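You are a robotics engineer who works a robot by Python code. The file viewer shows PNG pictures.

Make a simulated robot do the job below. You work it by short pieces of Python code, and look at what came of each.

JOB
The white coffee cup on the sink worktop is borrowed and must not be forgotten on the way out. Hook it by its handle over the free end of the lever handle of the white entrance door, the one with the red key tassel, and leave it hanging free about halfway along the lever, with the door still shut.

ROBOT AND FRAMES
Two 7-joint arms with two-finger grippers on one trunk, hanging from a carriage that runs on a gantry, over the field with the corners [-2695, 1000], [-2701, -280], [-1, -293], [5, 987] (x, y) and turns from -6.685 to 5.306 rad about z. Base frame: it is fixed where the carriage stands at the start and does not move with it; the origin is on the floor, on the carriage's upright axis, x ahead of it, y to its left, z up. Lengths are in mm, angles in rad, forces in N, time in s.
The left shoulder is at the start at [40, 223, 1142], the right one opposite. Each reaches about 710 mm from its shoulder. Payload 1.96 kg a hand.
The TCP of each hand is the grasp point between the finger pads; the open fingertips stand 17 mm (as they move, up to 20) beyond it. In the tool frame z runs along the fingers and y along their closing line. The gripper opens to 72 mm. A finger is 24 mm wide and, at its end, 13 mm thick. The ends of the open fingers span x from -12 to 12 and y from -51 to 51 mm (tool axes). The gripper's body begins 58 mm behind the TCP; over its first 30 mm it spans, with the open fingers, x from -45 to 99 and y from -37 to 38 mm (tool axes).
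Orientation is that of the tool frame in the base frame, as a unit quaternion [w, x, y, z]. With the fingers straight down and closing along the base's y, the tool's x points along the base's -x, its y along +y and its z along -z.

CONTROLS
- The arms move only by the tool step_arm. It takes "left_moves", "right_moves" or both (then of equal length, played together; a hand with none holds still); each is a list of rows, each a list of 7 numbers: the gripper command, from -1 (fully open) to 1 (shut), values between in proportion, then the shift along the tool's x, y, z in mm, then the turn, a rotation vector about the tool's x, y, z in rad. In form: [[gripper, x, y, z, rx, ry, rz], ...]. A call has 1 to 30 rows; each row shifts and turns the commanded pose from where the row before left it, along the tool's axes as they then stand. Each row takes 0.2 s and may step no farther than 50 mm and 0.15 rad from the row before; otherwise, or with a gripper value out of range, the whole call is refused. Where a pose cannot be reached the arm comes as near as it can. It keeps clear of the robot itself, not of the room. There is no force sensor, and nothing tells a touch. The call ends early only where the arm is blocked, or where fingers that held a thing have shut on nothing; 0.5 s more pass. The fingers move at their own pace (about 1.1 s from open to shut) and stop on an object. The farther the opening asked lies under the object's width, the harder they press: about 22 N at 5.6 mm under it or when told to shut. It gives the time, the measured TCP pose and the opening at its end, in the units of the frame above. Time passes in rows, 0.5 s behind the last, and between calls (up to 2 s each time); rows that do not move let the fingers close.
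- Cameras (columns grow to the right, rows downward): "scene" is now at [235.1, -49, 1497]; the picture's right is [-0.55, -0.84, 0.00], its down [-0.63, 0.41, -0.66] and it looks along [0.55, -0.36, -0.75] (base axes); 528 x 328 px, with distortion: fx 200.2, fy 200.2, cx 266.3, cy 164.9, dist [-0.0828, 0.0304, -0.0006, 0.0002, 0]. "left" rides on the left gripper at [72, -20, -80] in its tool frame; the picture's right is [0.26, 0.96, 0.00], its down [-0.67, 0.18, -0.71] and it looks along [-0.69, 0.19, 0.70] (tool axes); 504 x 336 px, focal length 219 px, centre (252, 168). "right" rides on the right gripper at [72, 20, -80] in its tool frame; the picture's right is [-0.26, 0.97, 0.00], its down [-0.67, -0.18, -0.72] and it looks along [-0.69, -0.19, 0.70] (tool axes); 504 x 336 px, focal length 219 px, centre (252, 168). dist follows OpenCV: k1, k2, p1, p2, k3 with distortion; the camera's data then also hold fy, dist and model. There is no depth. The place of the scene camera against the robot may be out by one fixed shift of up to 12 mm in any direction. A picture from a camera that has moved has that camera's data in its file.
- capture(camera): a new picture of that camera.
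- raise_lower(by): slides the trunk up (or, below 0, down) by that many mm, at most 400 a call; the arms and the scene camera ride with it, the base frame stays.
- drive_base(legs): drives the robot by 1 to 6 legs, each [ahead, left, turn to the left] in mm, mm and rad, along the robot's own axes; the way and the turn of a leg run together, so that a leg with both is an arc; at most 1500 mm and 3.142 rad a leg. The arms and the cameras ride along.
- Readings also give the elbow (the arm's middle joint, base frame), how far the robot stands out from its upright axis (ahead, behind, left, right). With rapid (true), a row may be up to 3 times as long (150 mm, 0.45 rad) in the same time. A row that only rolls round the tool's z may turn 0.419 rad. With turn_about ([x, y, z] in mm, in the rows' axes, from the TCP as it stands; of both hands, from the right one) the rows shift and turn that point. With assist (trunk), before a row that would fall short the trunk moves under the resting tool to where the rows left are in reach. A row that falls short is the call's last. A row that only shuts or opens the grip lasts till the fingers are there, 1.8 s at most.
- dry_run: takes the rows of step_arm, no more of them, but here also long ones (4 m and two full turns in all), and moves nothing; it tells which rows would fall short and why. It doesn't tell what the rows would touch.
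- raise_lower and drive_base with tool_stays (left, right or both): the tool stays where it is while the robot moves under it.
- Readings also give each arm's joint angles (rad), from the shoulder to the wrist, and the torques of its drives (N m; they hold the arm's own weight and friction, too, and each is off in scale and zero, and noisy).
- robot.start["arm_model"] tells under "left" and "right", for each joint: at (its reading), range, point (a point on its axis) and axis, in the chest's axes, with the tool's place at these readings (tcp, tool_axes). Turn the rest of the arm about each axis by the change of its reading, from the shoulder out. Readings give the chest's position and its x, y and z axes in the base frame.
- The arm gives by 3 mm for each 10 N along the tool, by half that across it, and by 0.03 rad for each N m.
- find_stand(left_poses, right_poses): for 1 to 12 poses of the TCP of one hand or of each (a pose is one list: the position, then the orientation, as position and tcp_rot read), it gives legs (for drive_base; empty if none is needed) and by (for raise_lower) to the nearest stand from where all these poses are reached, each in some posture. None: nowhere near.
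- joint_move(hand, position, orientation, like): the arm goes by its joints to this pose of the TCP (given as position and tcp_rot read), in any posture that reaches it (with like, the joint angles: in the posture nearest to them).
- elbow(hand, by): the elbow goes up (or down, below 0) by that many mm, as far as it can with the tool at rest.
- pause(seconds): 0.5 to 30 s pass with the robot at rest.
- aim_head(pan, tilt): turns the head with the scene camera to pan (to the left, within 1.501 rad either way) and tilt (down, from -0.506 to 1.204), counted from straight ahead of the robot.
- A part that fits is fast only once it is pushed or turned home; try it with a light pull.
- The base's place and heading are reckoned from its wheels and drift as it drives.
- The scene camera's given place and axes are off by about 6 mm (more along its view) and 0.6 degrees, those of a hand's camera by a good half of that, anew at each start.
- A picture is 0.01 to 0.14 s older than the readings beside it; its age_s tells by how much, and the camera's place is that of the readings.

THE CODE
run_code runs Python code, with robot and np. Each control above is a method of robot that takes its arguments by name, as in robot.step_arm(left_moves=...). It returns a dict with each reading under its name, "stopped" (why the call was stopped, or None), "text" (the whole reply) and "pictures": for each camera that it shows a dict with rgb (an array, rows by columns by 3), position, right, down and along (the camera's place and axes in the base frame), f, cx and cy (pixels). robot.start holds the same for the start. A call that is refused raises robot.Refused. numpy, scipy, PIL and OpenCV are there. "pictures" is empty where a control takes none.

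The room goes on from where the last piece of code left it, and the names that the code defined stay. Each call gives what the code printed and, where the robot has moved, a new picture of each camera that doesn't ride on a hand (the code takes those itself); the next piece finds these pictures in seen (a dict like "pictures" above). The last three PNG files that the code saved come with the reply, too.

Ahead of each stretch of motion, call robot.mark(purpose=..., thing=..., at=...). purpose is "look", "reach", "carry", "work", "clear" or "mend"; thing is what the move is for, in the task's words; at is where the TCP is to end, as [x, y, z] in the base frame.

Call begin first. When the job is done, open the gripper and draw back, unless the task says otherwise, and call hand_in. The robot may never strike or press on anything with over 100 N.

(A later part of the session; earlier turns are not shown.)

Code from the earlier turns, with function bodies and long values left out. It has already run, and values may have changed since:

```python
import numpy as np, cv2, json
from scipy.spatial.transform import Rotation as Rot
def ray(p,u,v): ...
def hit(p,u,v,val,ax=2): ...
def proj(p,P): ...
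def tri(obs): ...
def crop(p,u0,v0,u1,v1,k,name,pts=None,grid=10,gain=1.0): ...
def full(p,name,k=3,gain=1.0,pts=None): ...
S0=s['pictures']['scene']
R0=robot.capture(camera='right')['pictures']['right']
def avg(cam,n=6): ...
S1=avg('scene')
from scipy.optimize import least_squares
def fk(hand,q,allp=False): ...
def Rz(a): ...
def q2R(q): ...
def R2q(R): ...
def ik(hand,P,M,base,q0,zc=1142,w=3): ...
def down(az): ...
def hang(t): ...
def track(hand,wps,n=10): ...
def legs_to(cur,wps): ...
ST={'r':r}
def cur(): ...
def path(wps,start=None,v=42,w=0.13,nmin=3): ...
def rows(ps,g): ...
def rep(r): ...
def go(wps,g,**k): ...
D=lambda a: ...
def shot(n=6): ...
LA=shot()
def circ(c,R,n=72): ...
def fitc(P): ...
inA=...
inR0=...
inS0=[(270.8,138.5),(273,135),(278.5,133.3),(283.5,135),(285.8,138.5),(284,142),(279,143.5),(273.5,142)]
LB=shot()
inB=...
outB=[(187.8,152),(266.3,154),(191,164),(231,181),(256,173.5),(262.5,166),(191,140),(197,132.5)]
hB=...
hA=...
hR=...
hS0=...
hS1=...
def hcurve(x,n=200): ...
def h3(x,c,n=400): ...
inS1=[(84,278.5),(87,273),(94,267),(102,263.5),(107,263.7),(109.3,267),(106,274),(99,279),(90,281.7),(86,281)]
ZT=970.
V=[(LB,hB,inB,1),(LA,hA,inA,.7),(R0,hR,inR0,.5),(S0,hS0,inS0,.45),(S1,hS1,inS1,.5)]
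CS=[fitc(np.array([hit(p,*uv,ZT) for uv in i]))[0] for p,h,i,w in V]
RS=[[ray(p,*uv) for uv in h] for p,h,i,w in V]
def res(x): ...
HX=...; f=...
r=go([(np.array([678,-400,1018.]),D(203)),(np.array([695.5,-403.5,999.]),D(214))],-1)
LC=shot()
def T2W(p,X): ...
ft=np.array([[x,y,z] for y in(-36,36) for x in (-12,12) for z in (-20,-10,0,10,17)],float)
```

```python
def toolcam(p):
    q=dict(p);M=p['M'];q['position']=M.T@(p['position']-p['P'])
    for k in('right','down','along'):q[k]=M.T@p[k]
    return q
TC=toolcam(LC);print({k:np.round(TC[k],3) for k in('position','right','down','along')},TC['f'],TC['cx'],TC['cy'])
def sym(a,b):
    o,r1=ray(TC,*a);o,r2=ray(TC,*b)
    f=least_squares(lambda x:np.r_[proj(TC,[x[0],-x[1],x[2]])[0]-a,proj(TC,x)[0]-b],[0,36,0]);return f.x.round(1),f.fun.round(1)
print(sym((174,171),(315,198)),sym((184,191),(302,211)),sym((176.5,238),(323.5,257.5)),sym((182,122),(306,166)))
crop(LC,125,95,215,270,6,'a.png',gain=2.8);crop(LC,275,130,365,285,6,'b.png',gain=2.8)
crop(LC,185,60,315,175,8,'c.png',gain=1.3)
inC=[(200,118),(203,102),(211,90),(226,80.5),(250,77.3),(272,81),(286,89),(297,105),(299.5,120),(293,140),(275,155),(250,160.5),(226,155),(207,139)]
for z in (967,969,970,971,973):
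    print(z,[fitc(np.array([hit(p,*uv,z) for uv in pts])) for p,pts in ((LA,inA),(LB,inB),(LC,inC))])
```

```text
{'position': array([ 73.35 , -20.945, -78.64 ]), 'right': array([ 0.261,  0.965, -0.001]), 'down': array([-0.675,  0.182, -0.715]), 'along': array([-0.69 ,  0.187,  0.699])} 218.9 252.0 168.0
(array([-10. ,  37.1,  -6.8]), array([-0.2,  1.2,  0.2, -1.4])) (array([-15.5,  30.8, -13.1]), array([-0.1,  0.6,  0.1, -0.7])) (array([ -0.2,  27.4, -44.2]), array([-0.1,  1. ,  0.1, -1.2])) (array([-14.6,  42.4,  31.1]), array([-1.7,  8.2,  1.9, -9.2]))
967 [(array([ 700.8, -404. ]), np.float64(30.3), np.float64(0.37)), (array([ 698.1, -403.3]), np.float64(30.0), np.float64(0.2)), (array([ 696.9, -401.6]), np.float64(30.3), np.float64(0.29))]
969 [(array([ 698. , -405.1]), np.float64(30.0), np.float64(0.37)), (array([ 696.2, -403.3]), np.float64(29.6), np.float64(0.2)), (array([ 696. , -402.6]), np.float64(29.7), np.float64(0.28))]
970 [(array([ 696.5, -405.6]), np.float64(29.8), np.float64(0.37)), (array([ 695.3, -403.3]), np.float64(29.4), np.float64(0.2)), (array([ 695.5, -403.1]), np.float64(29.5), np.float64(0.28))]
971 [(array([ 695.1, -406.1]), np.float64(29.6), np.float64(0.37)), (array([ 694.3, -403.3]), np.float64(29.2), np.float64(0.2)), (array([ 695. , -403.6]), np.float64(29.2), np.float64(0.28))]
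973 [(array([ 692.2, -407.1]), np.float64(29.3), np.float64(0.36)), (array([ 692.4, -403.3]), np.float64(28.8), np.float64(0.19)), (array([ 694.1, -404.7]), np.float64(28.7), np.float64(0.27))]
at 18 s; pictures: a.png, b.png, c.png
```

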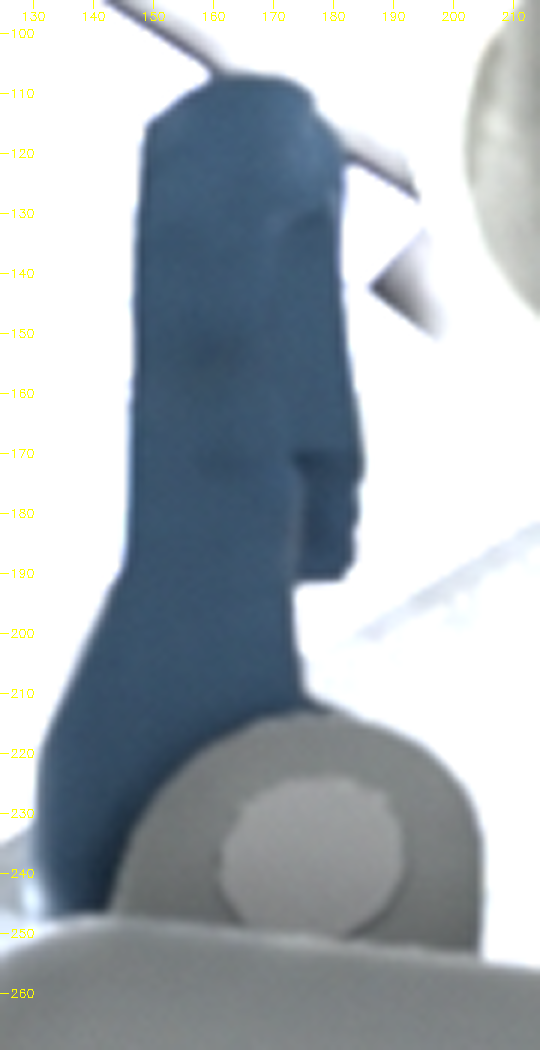

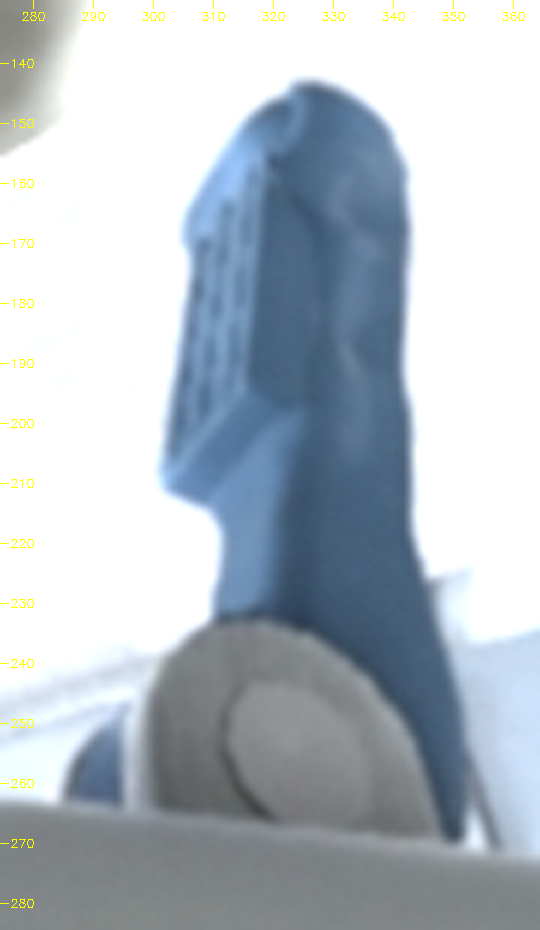

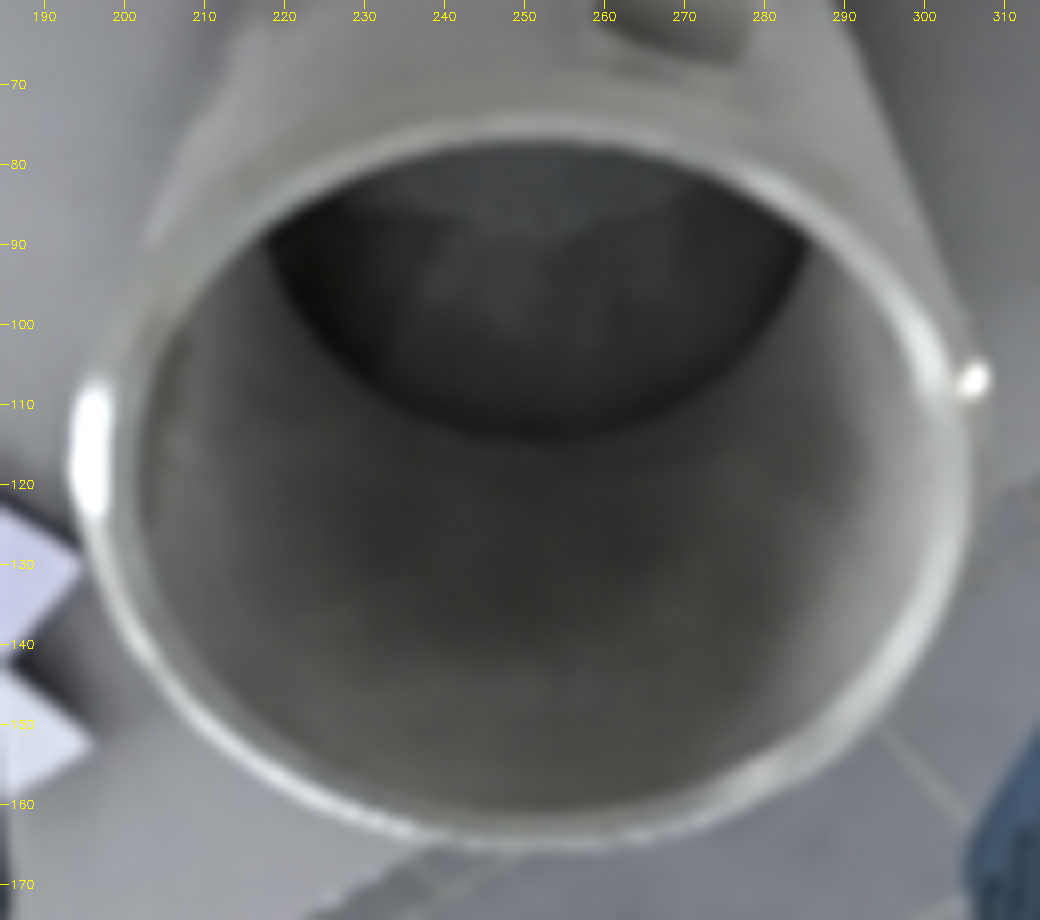

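```python
for nm,a,b,x in (('heel near',(185,170),(315,194),9),('heel far',(182.5,190.5),(302,210),-9),('toe near',(179,129),(318.5,157),9),('toe far',(182,152),(306,171),-9),('pivot',(176.5,238),(323.5,257.5),16),('tip',(176,109),(324,144),9)):
    print(nm,hit(TC,*a,x,0).round(1),hit(TC,*b,x,0).round(1),sym(a,b))
C0=np.array([695.4,-403.2,970.]);MC=D(214.5)   # cup frame: x to the handle, z down from the rim
def grasp(lean,depth,side=-1,zt=14):
    M=MC@Rot.from_rotvec([side*lean,0,0]).as_matrix()
    pin=C0+MC@[0,side*30.5,depth]
    return pin-M[:,2]*zt,M
for lean in (0,.1,.15,.2):
    P,M=grasp(lean,30);P1=P+[0,0,45]
    print(lean,P.round(),M[:,2].round(2),robot.dry_run(left_moves=rows([cur(),(P1,M),(P,M)],0))['text'])
    q,e=ik('left',P,M,(-10.6,-284.3,-1.57),np.array(r['left_joint angles']));print(q.round(2),e)
```

```text
heel near [  9.  -29.8 -21.2] [  9.   24.1 -21.8] (array([ -0.9,  31.1, -12.7]), array([-0.1,  0.5,  0.1, -0.6]))
heel far [ -9.  -30.8 -17.4] [ -9.   27.  -17.8] (array([-17.1,  31.8, -11.6]), array([-0. ,  0.3,  0. , -0.3]))
toe near [  9.  -37.3   2.4] [ 9.  31.6  3.3] (array([-1.7, 40.1, 16.4]), array([ 0.1, -0.6, -0.1,  0.6]))
toe far [ -9.  -36.3   6.8] [-9.  34.5 10.7] (array([-14.6,  37.5,  14.5]), array([ 0.4, -2.2, -0.5,  2.5]))
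pivot [ 16.  -26.  -51.5] [ 16.   16.6 -52.2] (array([ -0.2,  27.4, -44.2]), array([-0.1,  1. ,  0.1, -1.2]))
tip [  9.  -42.1  17.3] [ 9.  37.9 15.7] (array([ 2.5, 44.2, 26.2]), array([-0.2,  0.8,  0.2, -0.9]))
0 [ 713. -428.  954.] [ 0.  0. -1.] every row is in reach
[ 2.67  1.13 -1.1   0.82 -0.08 -1.14  0.87] 0.07232260808571825
0.1 [ 713. -429.  954.] [-0.06  0.08 -1.  ] every row is in reach
[ 2.45  1.19 -0.94  0.63 -0.09 -1.31  0.9 ] 0.24298223423442464
0.15 [ 714. -430.  954.] [-0.08  0.12 -0.99] every row is in reach
[ 2.28  1.23 -0.79  0.49 -0.07 -1.41  0.9 ] 0.5731454199946596
0.2 [ 714. -431.  954.] [-0.11  0.16 -0.98] left hand would fall short: row 1, 2 (row 1: the arm is stretched; short by 3.0 mm and 0.017 rad; no clear posture reaches the last pose from here; it does with the tool turned by [-0.052, -0.262, -0.035] rad about the base axes; with assist the robot looks for a place from which the rows are in reach)
[ 2.01  1.27 -0.55  0.31 -0.03 -1.53  0.87] 2.5855301978331022
at 18 s; pictures: scene
```

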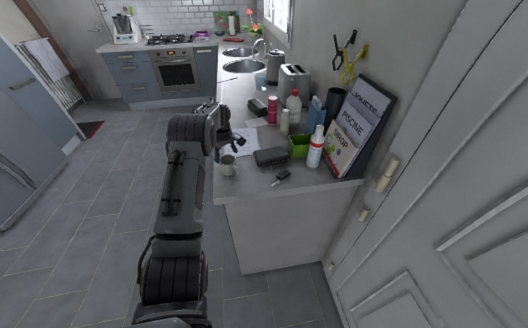

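```python
C0=np.array([695.4,-403.2,970.])+MC[:,1]*2.3
PG,MG=grasp(0.12,34,zt=17);print(PG)
robot.mark(purpose="reach",thing="white coffee cup",at=PG.round().tolist())
P0,M0=cur()
ps=path([(PG+[0,0,42],MG),(PG+[0,0,22],MG),(PG,MG)],v=10,w=.035)
print(np.array([p for p,m in ps]).round(1))
r=robot.step_arm(left_moves=rows(ps,0.1));ST['r']=r;rep(r)
LD=shot();full(LD,'l.png',3,gain=1.3)
print(MG.T@(cur()[0]-PG))
```

```text
[ 712.52535348 -428.11754393  952.87774681]
[[ 694.  -401.3 1001.4]
 [ 696.3 -404.6 1001.6]
 [ 700.7 -411.1 1001.9]
 [ 706.7 -419.7 1001.3]
 [ 711.  -426.   998.2]
 [ 713.  -428.8  991.7]
 [ 713.  -428.7  982.1]
 [ 712.4 -427.9  971.7]
 [ 712.3 -427.8  962.1]
 [ 712.4 -428.   955.9]
 [ 712.5 -428.1  952.9]]
stopped None
clock 20.0
left_position [713.7, -429.9, 951.8]
left_tcp_rot [-0.016, -0.292, 0.954, 0.058]
left_opening 31.8
left_joint angles [2.389, 1.203, -0.895, 0.592, -0.091, -1.332, 0.904]
left_joint torques [3.14, -14.53, -0.53, -6.28, 0.02, -0.11, -0.01]
left_elbow [464.3, -387.4, 1183.4]
chest position [-10.6, -284.3, 1142.9]
robot x, y, heading [-9.4, -284.2, -1.57]
[ 0.04153727 -2.2479668   0.81449507]
at 20 s; pictures: scene, l.png
```

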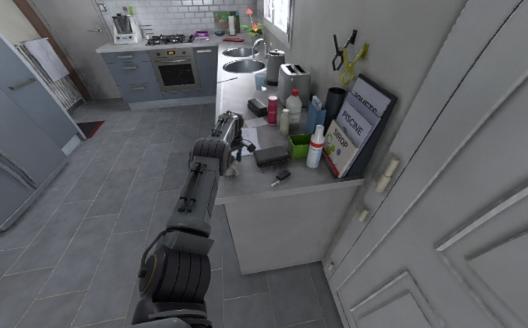

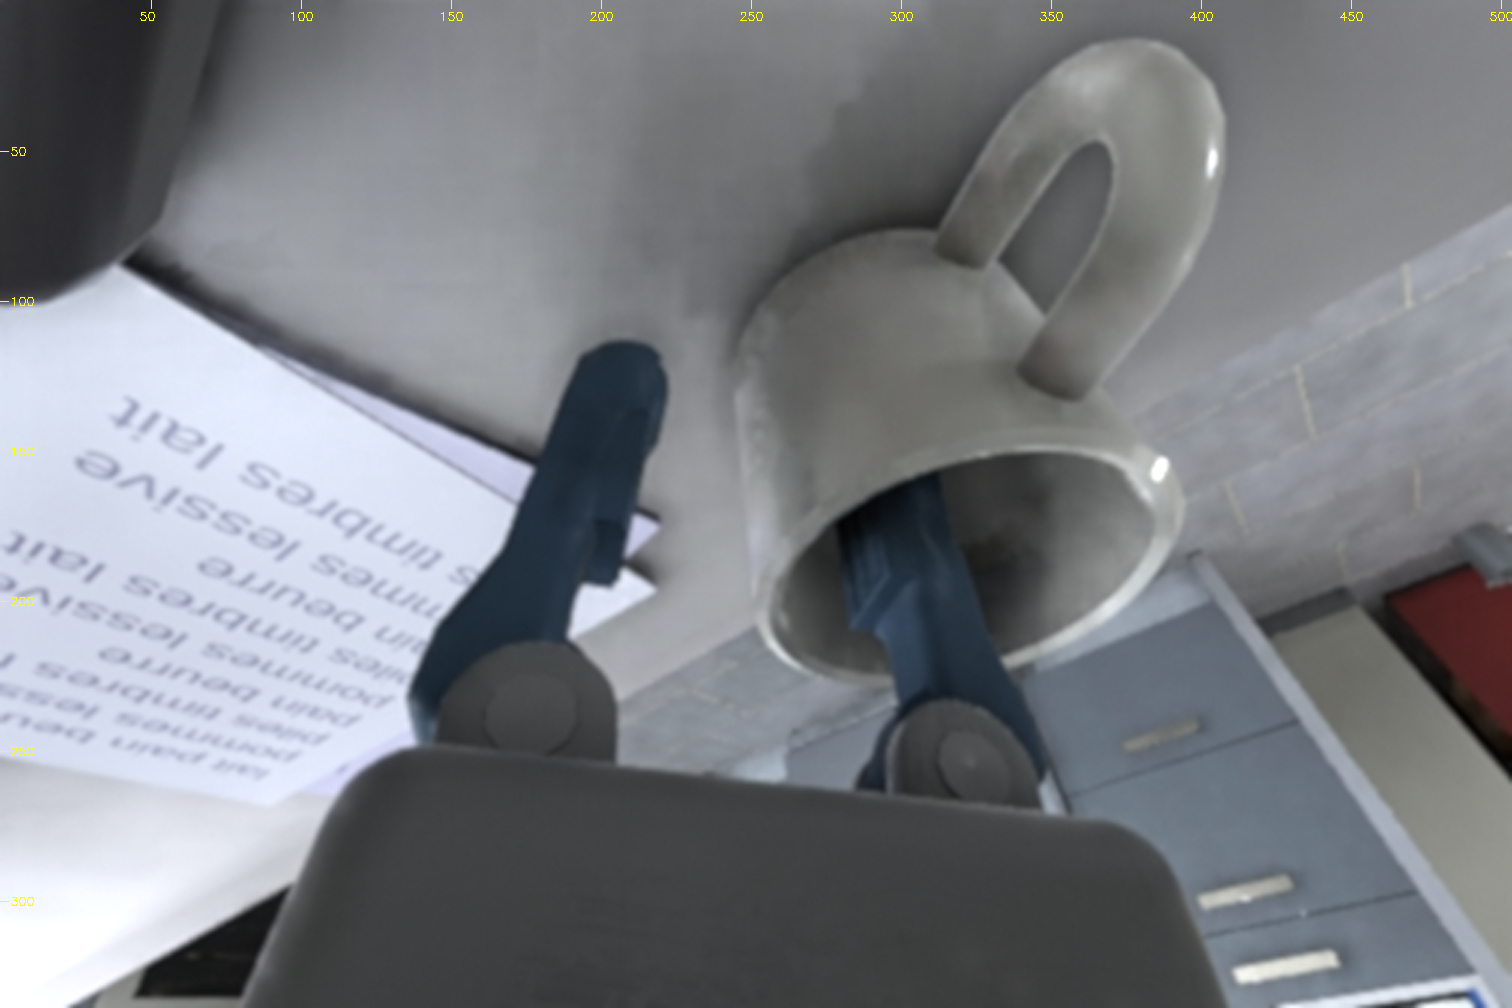

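```python
r=robot.step_arm(left_moves=[[1,0,2,0,0,0,0],[1,0,0,0,0,0,0]]);ST['r']=r;rep(r)
LE=shot();full(LE,'l.png',3,gain=1.3)
crop(LD,235,5,420,240,5,'b.png',gain=1.5,pts=np.r_[proj(LD,h3(HX,CS[0],50)),proj(LD,circ([*CS[0],970],29.4))])
```

```text
stopped None
clock 21.0
left_position [713.8, -429.3, 950.5]
left_tcp_rot [-0.016, -0.292, 0.954, 0.058]
left_opening 4.8
left_joint angles [2.409, 1.196, -0.913, 0.611, -0.089, -1.323, 0.901]
left_joint torques [3.79, -15.09, -0.72, -6.2, -0.01, -0.03, -0.07]
left_elbow [462.0, -389.2, 1184.4]
chest position [-10.6, -284.2, 1142.9]
robot x, y, heading [-9.3, -284.2, -1.57]
at 21 s; pictures: scene, l.png, b.png
```

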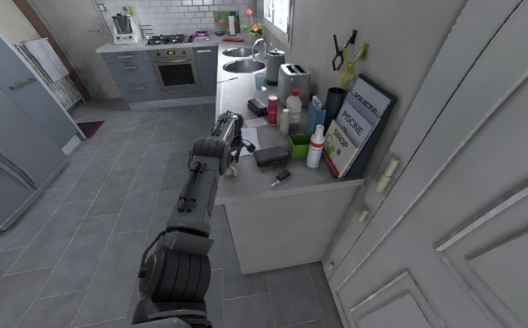

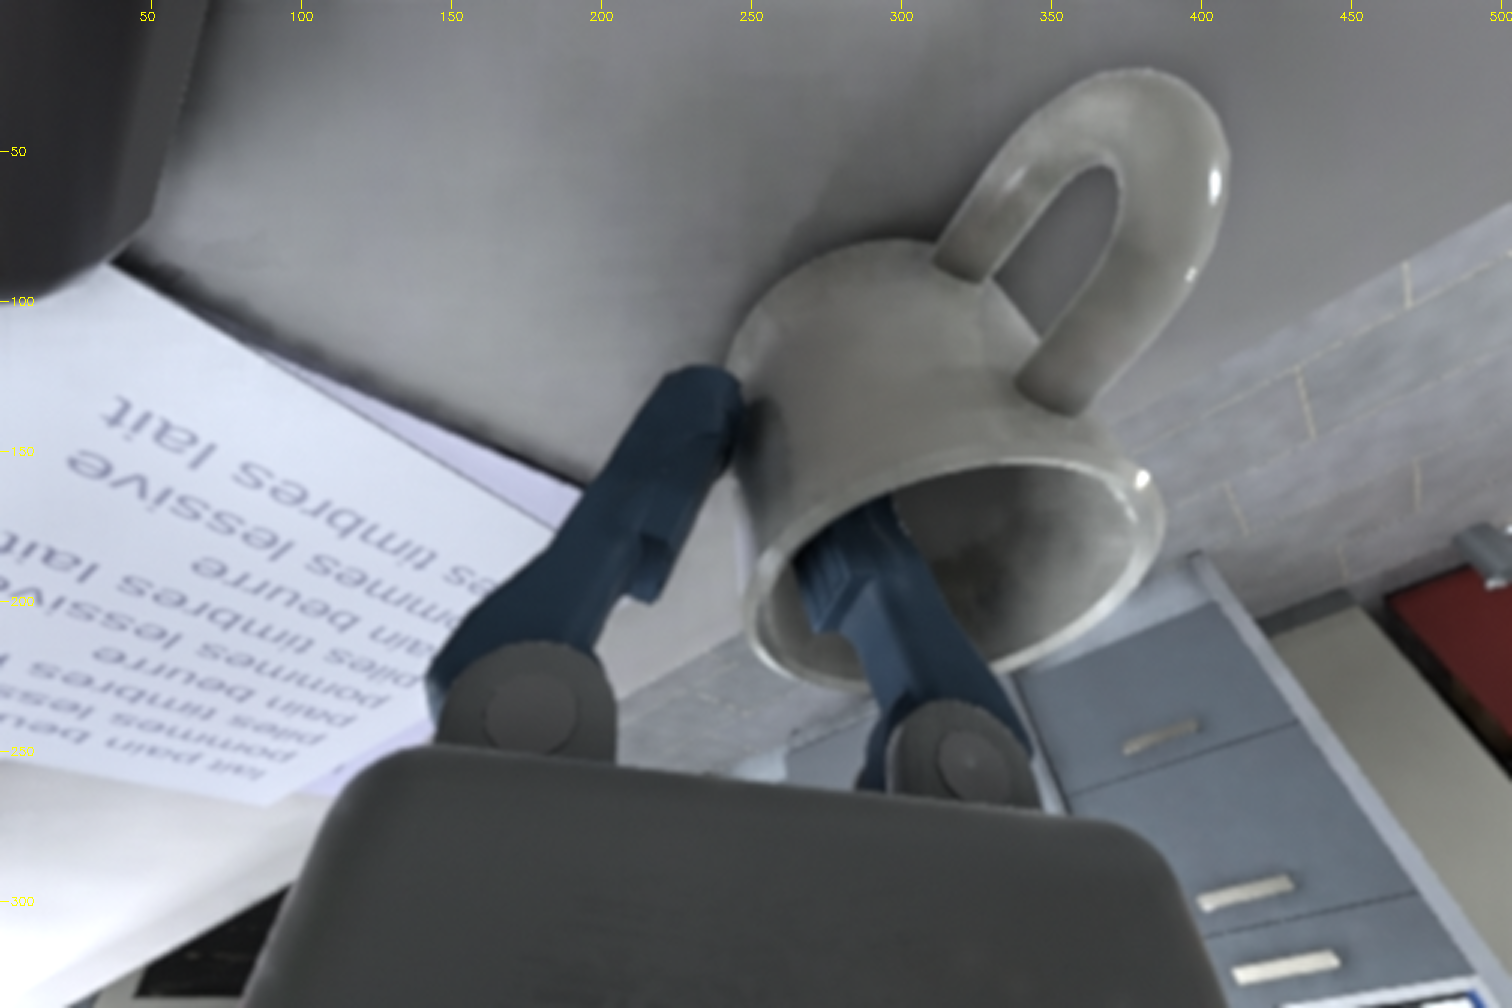

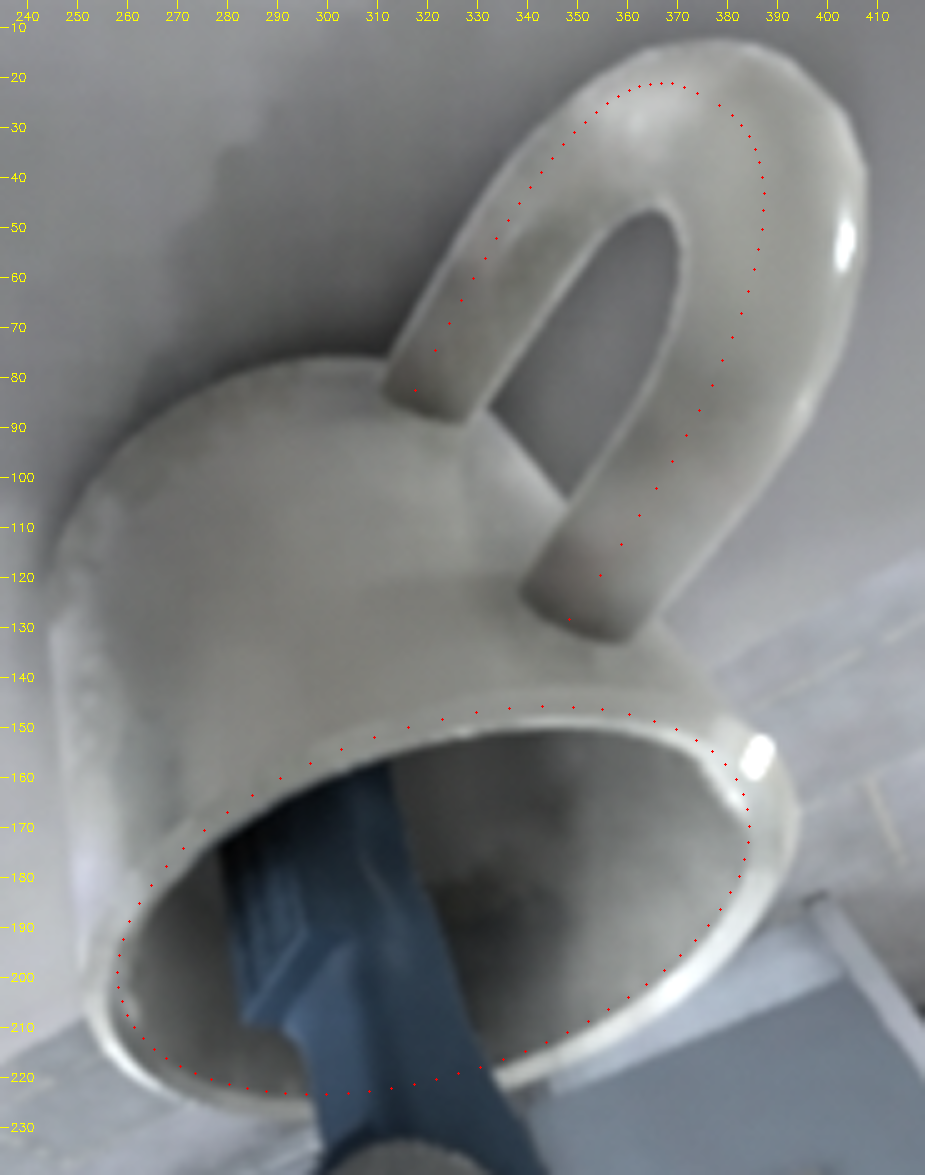

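```python
robot.mark(purpose="carry",thing="white coffee cup",at=[-378,-876,1048])
P0,M0=cur()
r=go([(P0+[-4,1,25],M0),(P0+[-25,-3,58],M0)],1,v=20)
LF=shot();full(LF,'l.png',3,gain=1.3)
MH=hang(np.radians(75))@Rot.from_rotvec([-0.12,0,0]).as_matrix();print(MH.round(2))
for bx in (-520,-600,-680,-760):
    dx=np.array([-10.6-bx,0,0]);print(bx)
    wps=[cur(),(np.array([-385,-780,1095.])+dx,MH),(np.array([-378,-876,1048.])+dx,MH),(np.array([-461,-876,1048.])+dx,MH),(np.array([-461,-780,1075.])+dx,MH)]
    print(robot.dry_run(left_moves=rows(wps,1))['text'])
    q=np.array(r['left_joint angles'])
    for a,b in zip(wps[:-1],wps[1:]):
        for P,M in path([b],start=a)[1:]: q,e=ik('left',P,M,(-10.6,-284.3,-1.57),q)
        print(q.round(2),round(e,1))
```

```text
stopped None
clock 22.7
left_position [687.3, -430.7, 1010.1]
left_tcp_rot [-0.016, -0.292, 0.955, 0.057]
left_opening 4.8
left_joint angles [2.695, 0.955, -1.152, 0.92, -0.04, -1.286, 0.866]
left_joint torques [4.57, -17.99, -1.28, -5.99, 0.08, -0.15, -0.11]
left_elbow [438.8, -391.1, 1252.9]
chest position [-10.6, -284.3, 1142.9]
robot x, y, heading [-9.3, -284.2, -1.57]
err [-1.5  1.6  1.6] [-0.002  -0.0006 -0.0006] 6
[[ 0.   -0.99 -0.12]
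 [-0.26  0.12 -0.96]
 [ 0.97  0.03 -0.26]]
-520
every row is in reach
[2.49 0.38 0.64 2.16 0.55 0.85 3.  ] 0.1
[2.19 0.32 0.55 1.7  0.18 0.73 2.69] 0.0
[2.06 0.16 0.81 1.56 0.48 0.76 2.79] 0.0
[1.95 0.36 1.3  1.98 1.14 1.03 3.  ] 0.1
-600
every row is in reach
[ 2.69  0.04 -0.12  2.2  -0.35  0.79  2.87] 0.0
[ 2.32  0.13 -0.02  1.72 -0.26  0.67  2.88] 0.0
[2.29 0.07 0.3  1.7  0.12 0.7  2.99] 0.0
[2.47 0.33 0.55 2.17 0.45 0.9  3.  ] 0.0
-680
every row is in reach
[ 2.7   0.36 -0.32  2.13 -0.61  0.6   2.45] 0.0
[ 2.31  0.37 -0.12  1.63 -0.48  0.53  2.62] 0.0
[ 2.31  0.26  0.12  1.72 -0.2   0.65  2.74] 0.0
[ 2.62  0.37  0.05  2.2  -0.23  0.82  2.6 ] 0.0
-760
every row is in reach
[ 2.75  0.6  -0.45  1.96 -0.67  0.36  2.29] 0.0
[ 2.27  0.59 -0.14  1.45 -0.59  0.32  2.48] 0.0
[ 2.31  0.47 -0.    1.64 -0.41  0.51  2.52] 0.0
[ 2.67  0.56 -0.22  2.12 -0.53  0.6   2.29] 0.0
at 23 s; pictures: scene, l.png
```

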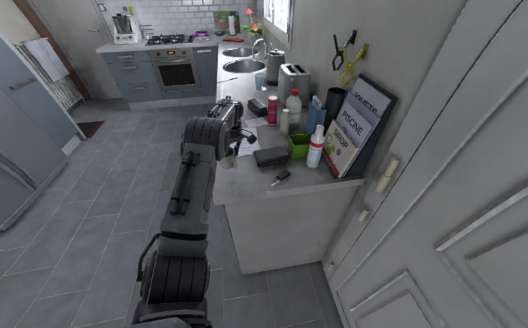

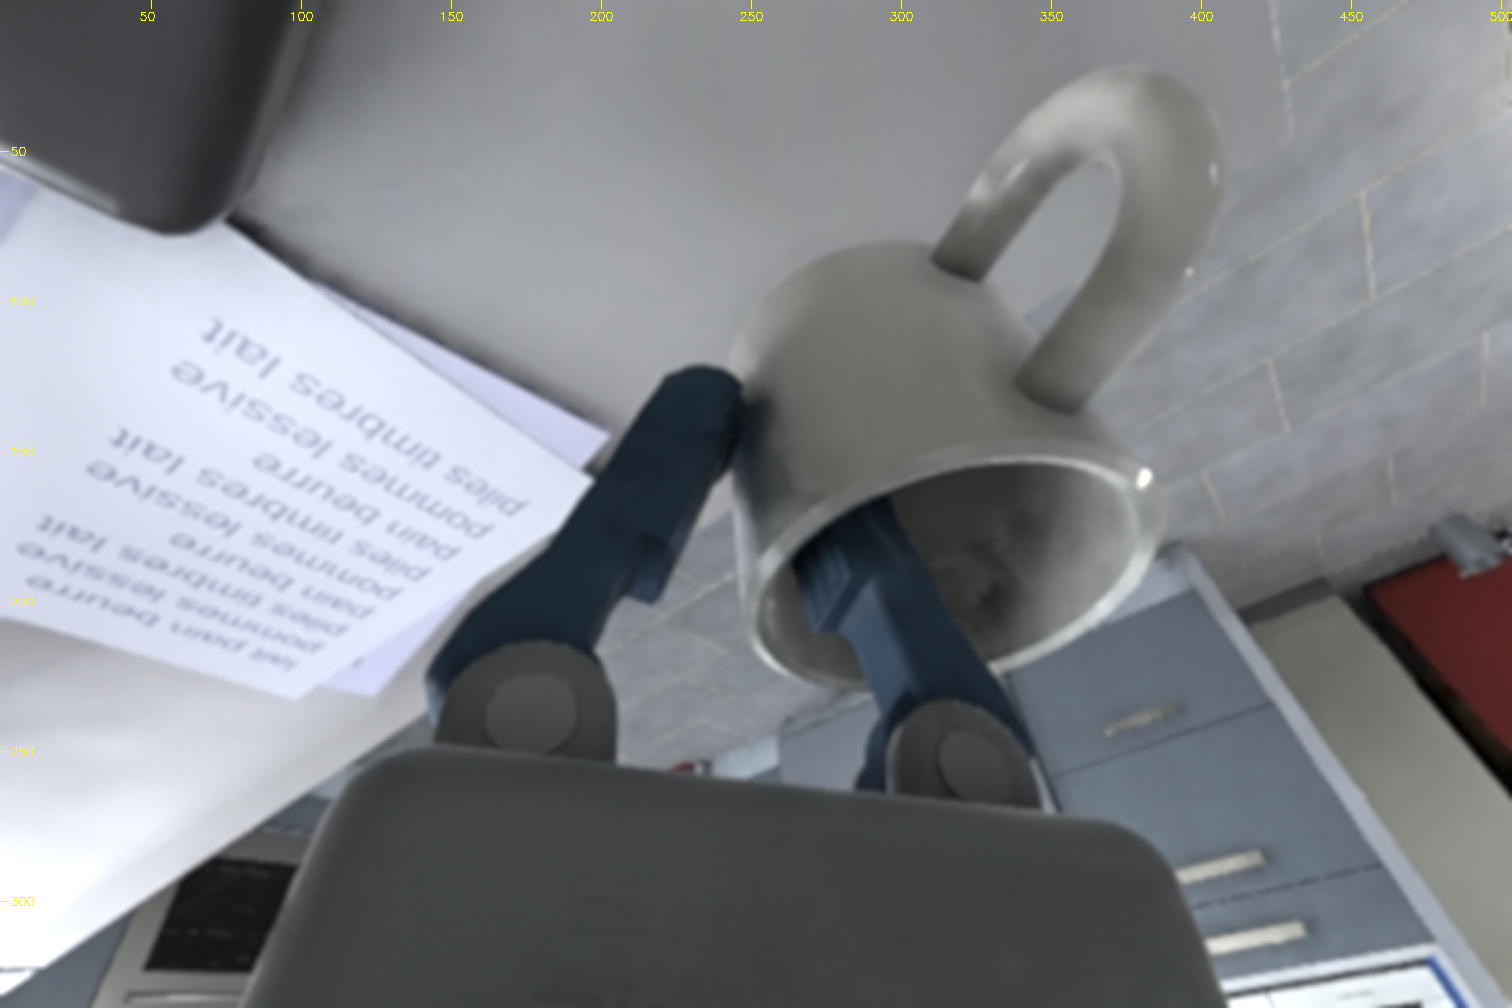

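```python
P0,M0=cur();rv=Rot.from_matrix(MH@M0.T).as_rotvec()
Mm=lambda t:Rot.from_rotvec(rv*t).as_matrix()@M0
wp=[(np.array([545,-590,1065.]),Mm(.43)),(np.array([335,-780,1095.]),MH)]
print(robot.dry_run(left_moves=rows(path(wp,v=38,w=.11),1))['text'])
r=go(wp,1,v=38,w=.11)
LG=shot();full(LG,'b.png',2,gain=1.3)
assert r['stopped'] is None and r['left_opening']>3
robot.aim_head(pan=0.45,tilt=0.75)
r=robot.drive_base(legs=[[0,-720,0]]);ST['r']=r;rep(r)
LH=shot();full(LH,'l.png',3,gain=1.3)
S4=avg('scene');full(S4,'a.png',3,gain=1.2)
```

```text
every row is in reach
stopped None
clock 26.6
left_position [337.1, -781.1, 1096.3]
left_tcp_rot [-0.462, -0.536, 0.586, -0.394]
left_opening 4.3
left_joint angles [2.646, 0.347, -0.52, 2.011, -0.819, 0.492, 2.445]
left_joint torques [10.32, -7.61, 0.7, -5.57, -1.38, 1.01, -0.05]
left_elbow [316.5, -460.8, 1342.1]
chest position [-10.6, -284.2, 1142.6]
robot x, y, heading [-9.3, -284.2, -1.57]
err [ 2.1 -1.1  1.3] [0.0057 0.0019 0.0011] 17
stopped None
clock 32.2
left_position [-382.0, -781.2, 1095.2]
left_tcp_rot [-0.462, -0.536, 0.586, -0.394]
left_opening 4.3
left_joint angles [2.644, 0.347, -0.517, 2.009, -0.819, 0.494, 2.447]
left_joint torques [10.42, -7.12, 0.63, -5.35, -1.42, 0.95, -0.03]
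left_elbow [-402.7, -459.1, 1344.4]
chest position [-727.9, -285.9, 1141.8]
robot x, y, heading [-731.4, -285.9, -1.567]
at 32 s; pictures: scene, b.png, l.png, a.png
```

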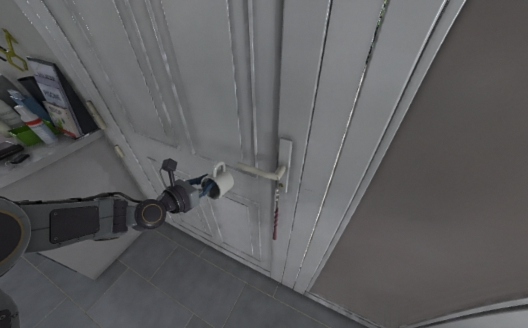

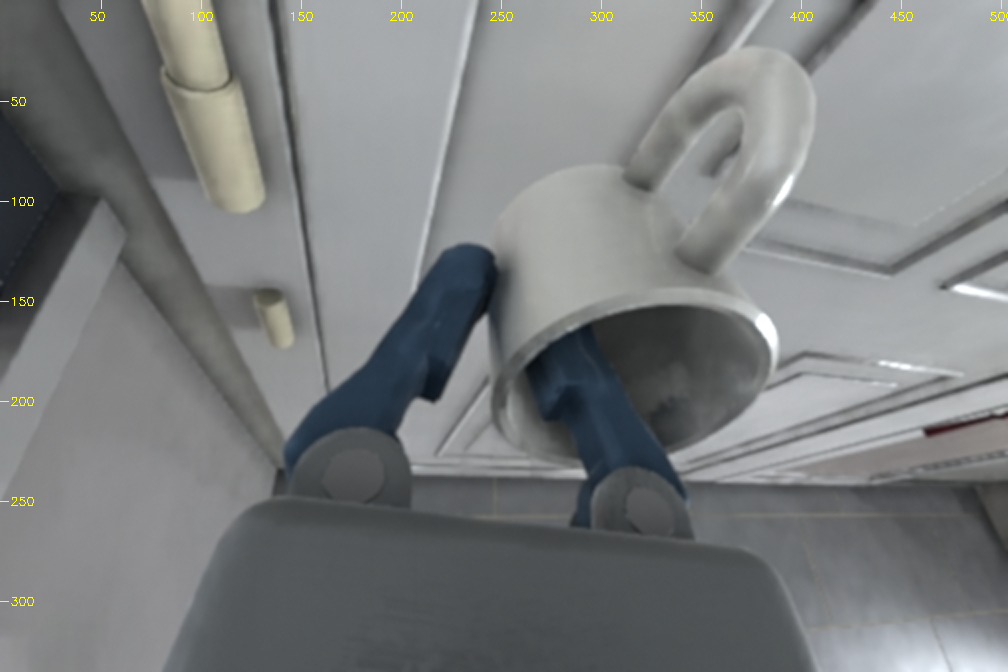

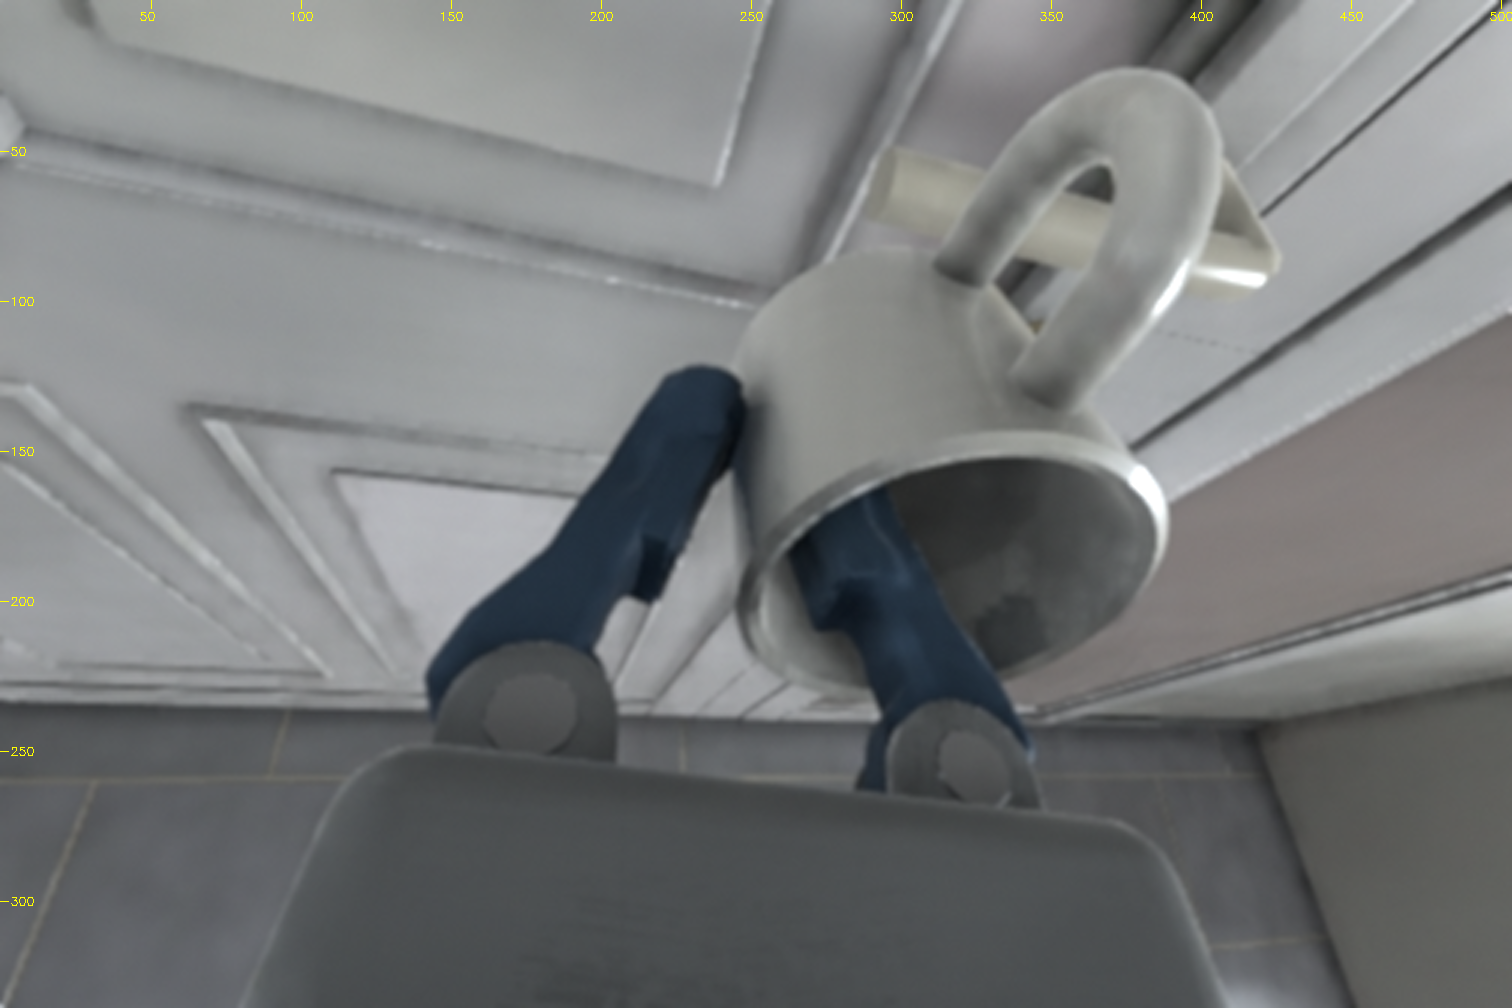

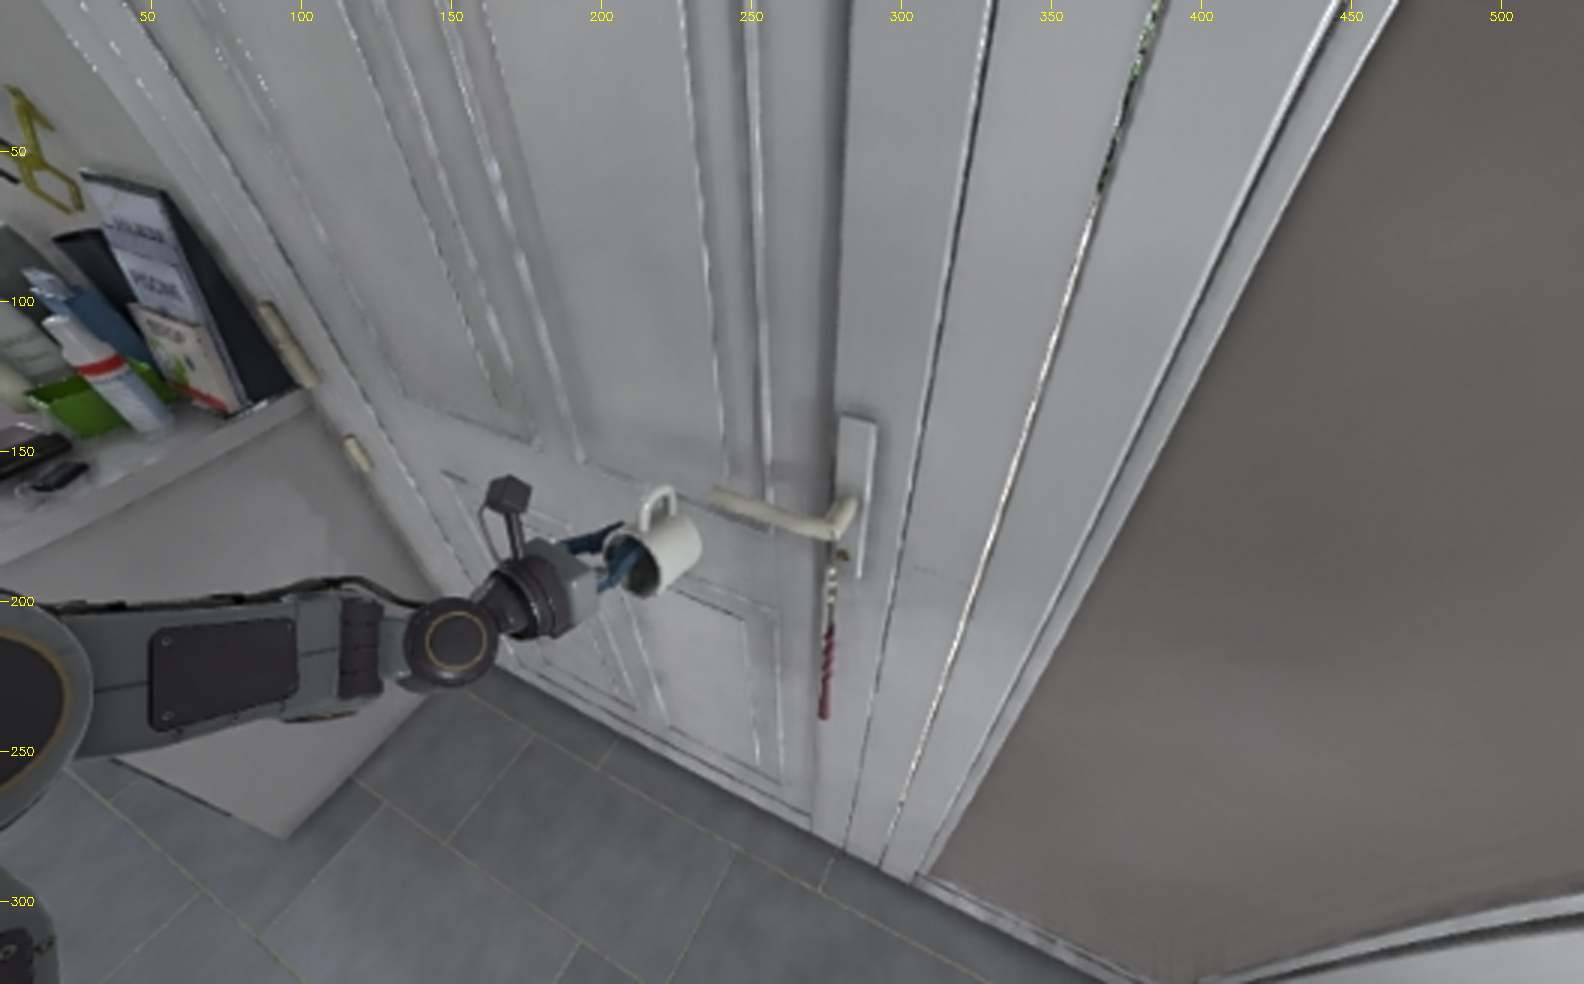

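```python
LH=shot(10)
crop(LH,275,15,435,145,8,'a.png',gain=1.4)
crop(LH,235,120,400,240,8,'b.png',gain=1.4)
crop(S4,190,140,300,210,12,'c.png',gain=1.3)
```

```text
at 32 s; pictures: a.png, b.png, c.png
```

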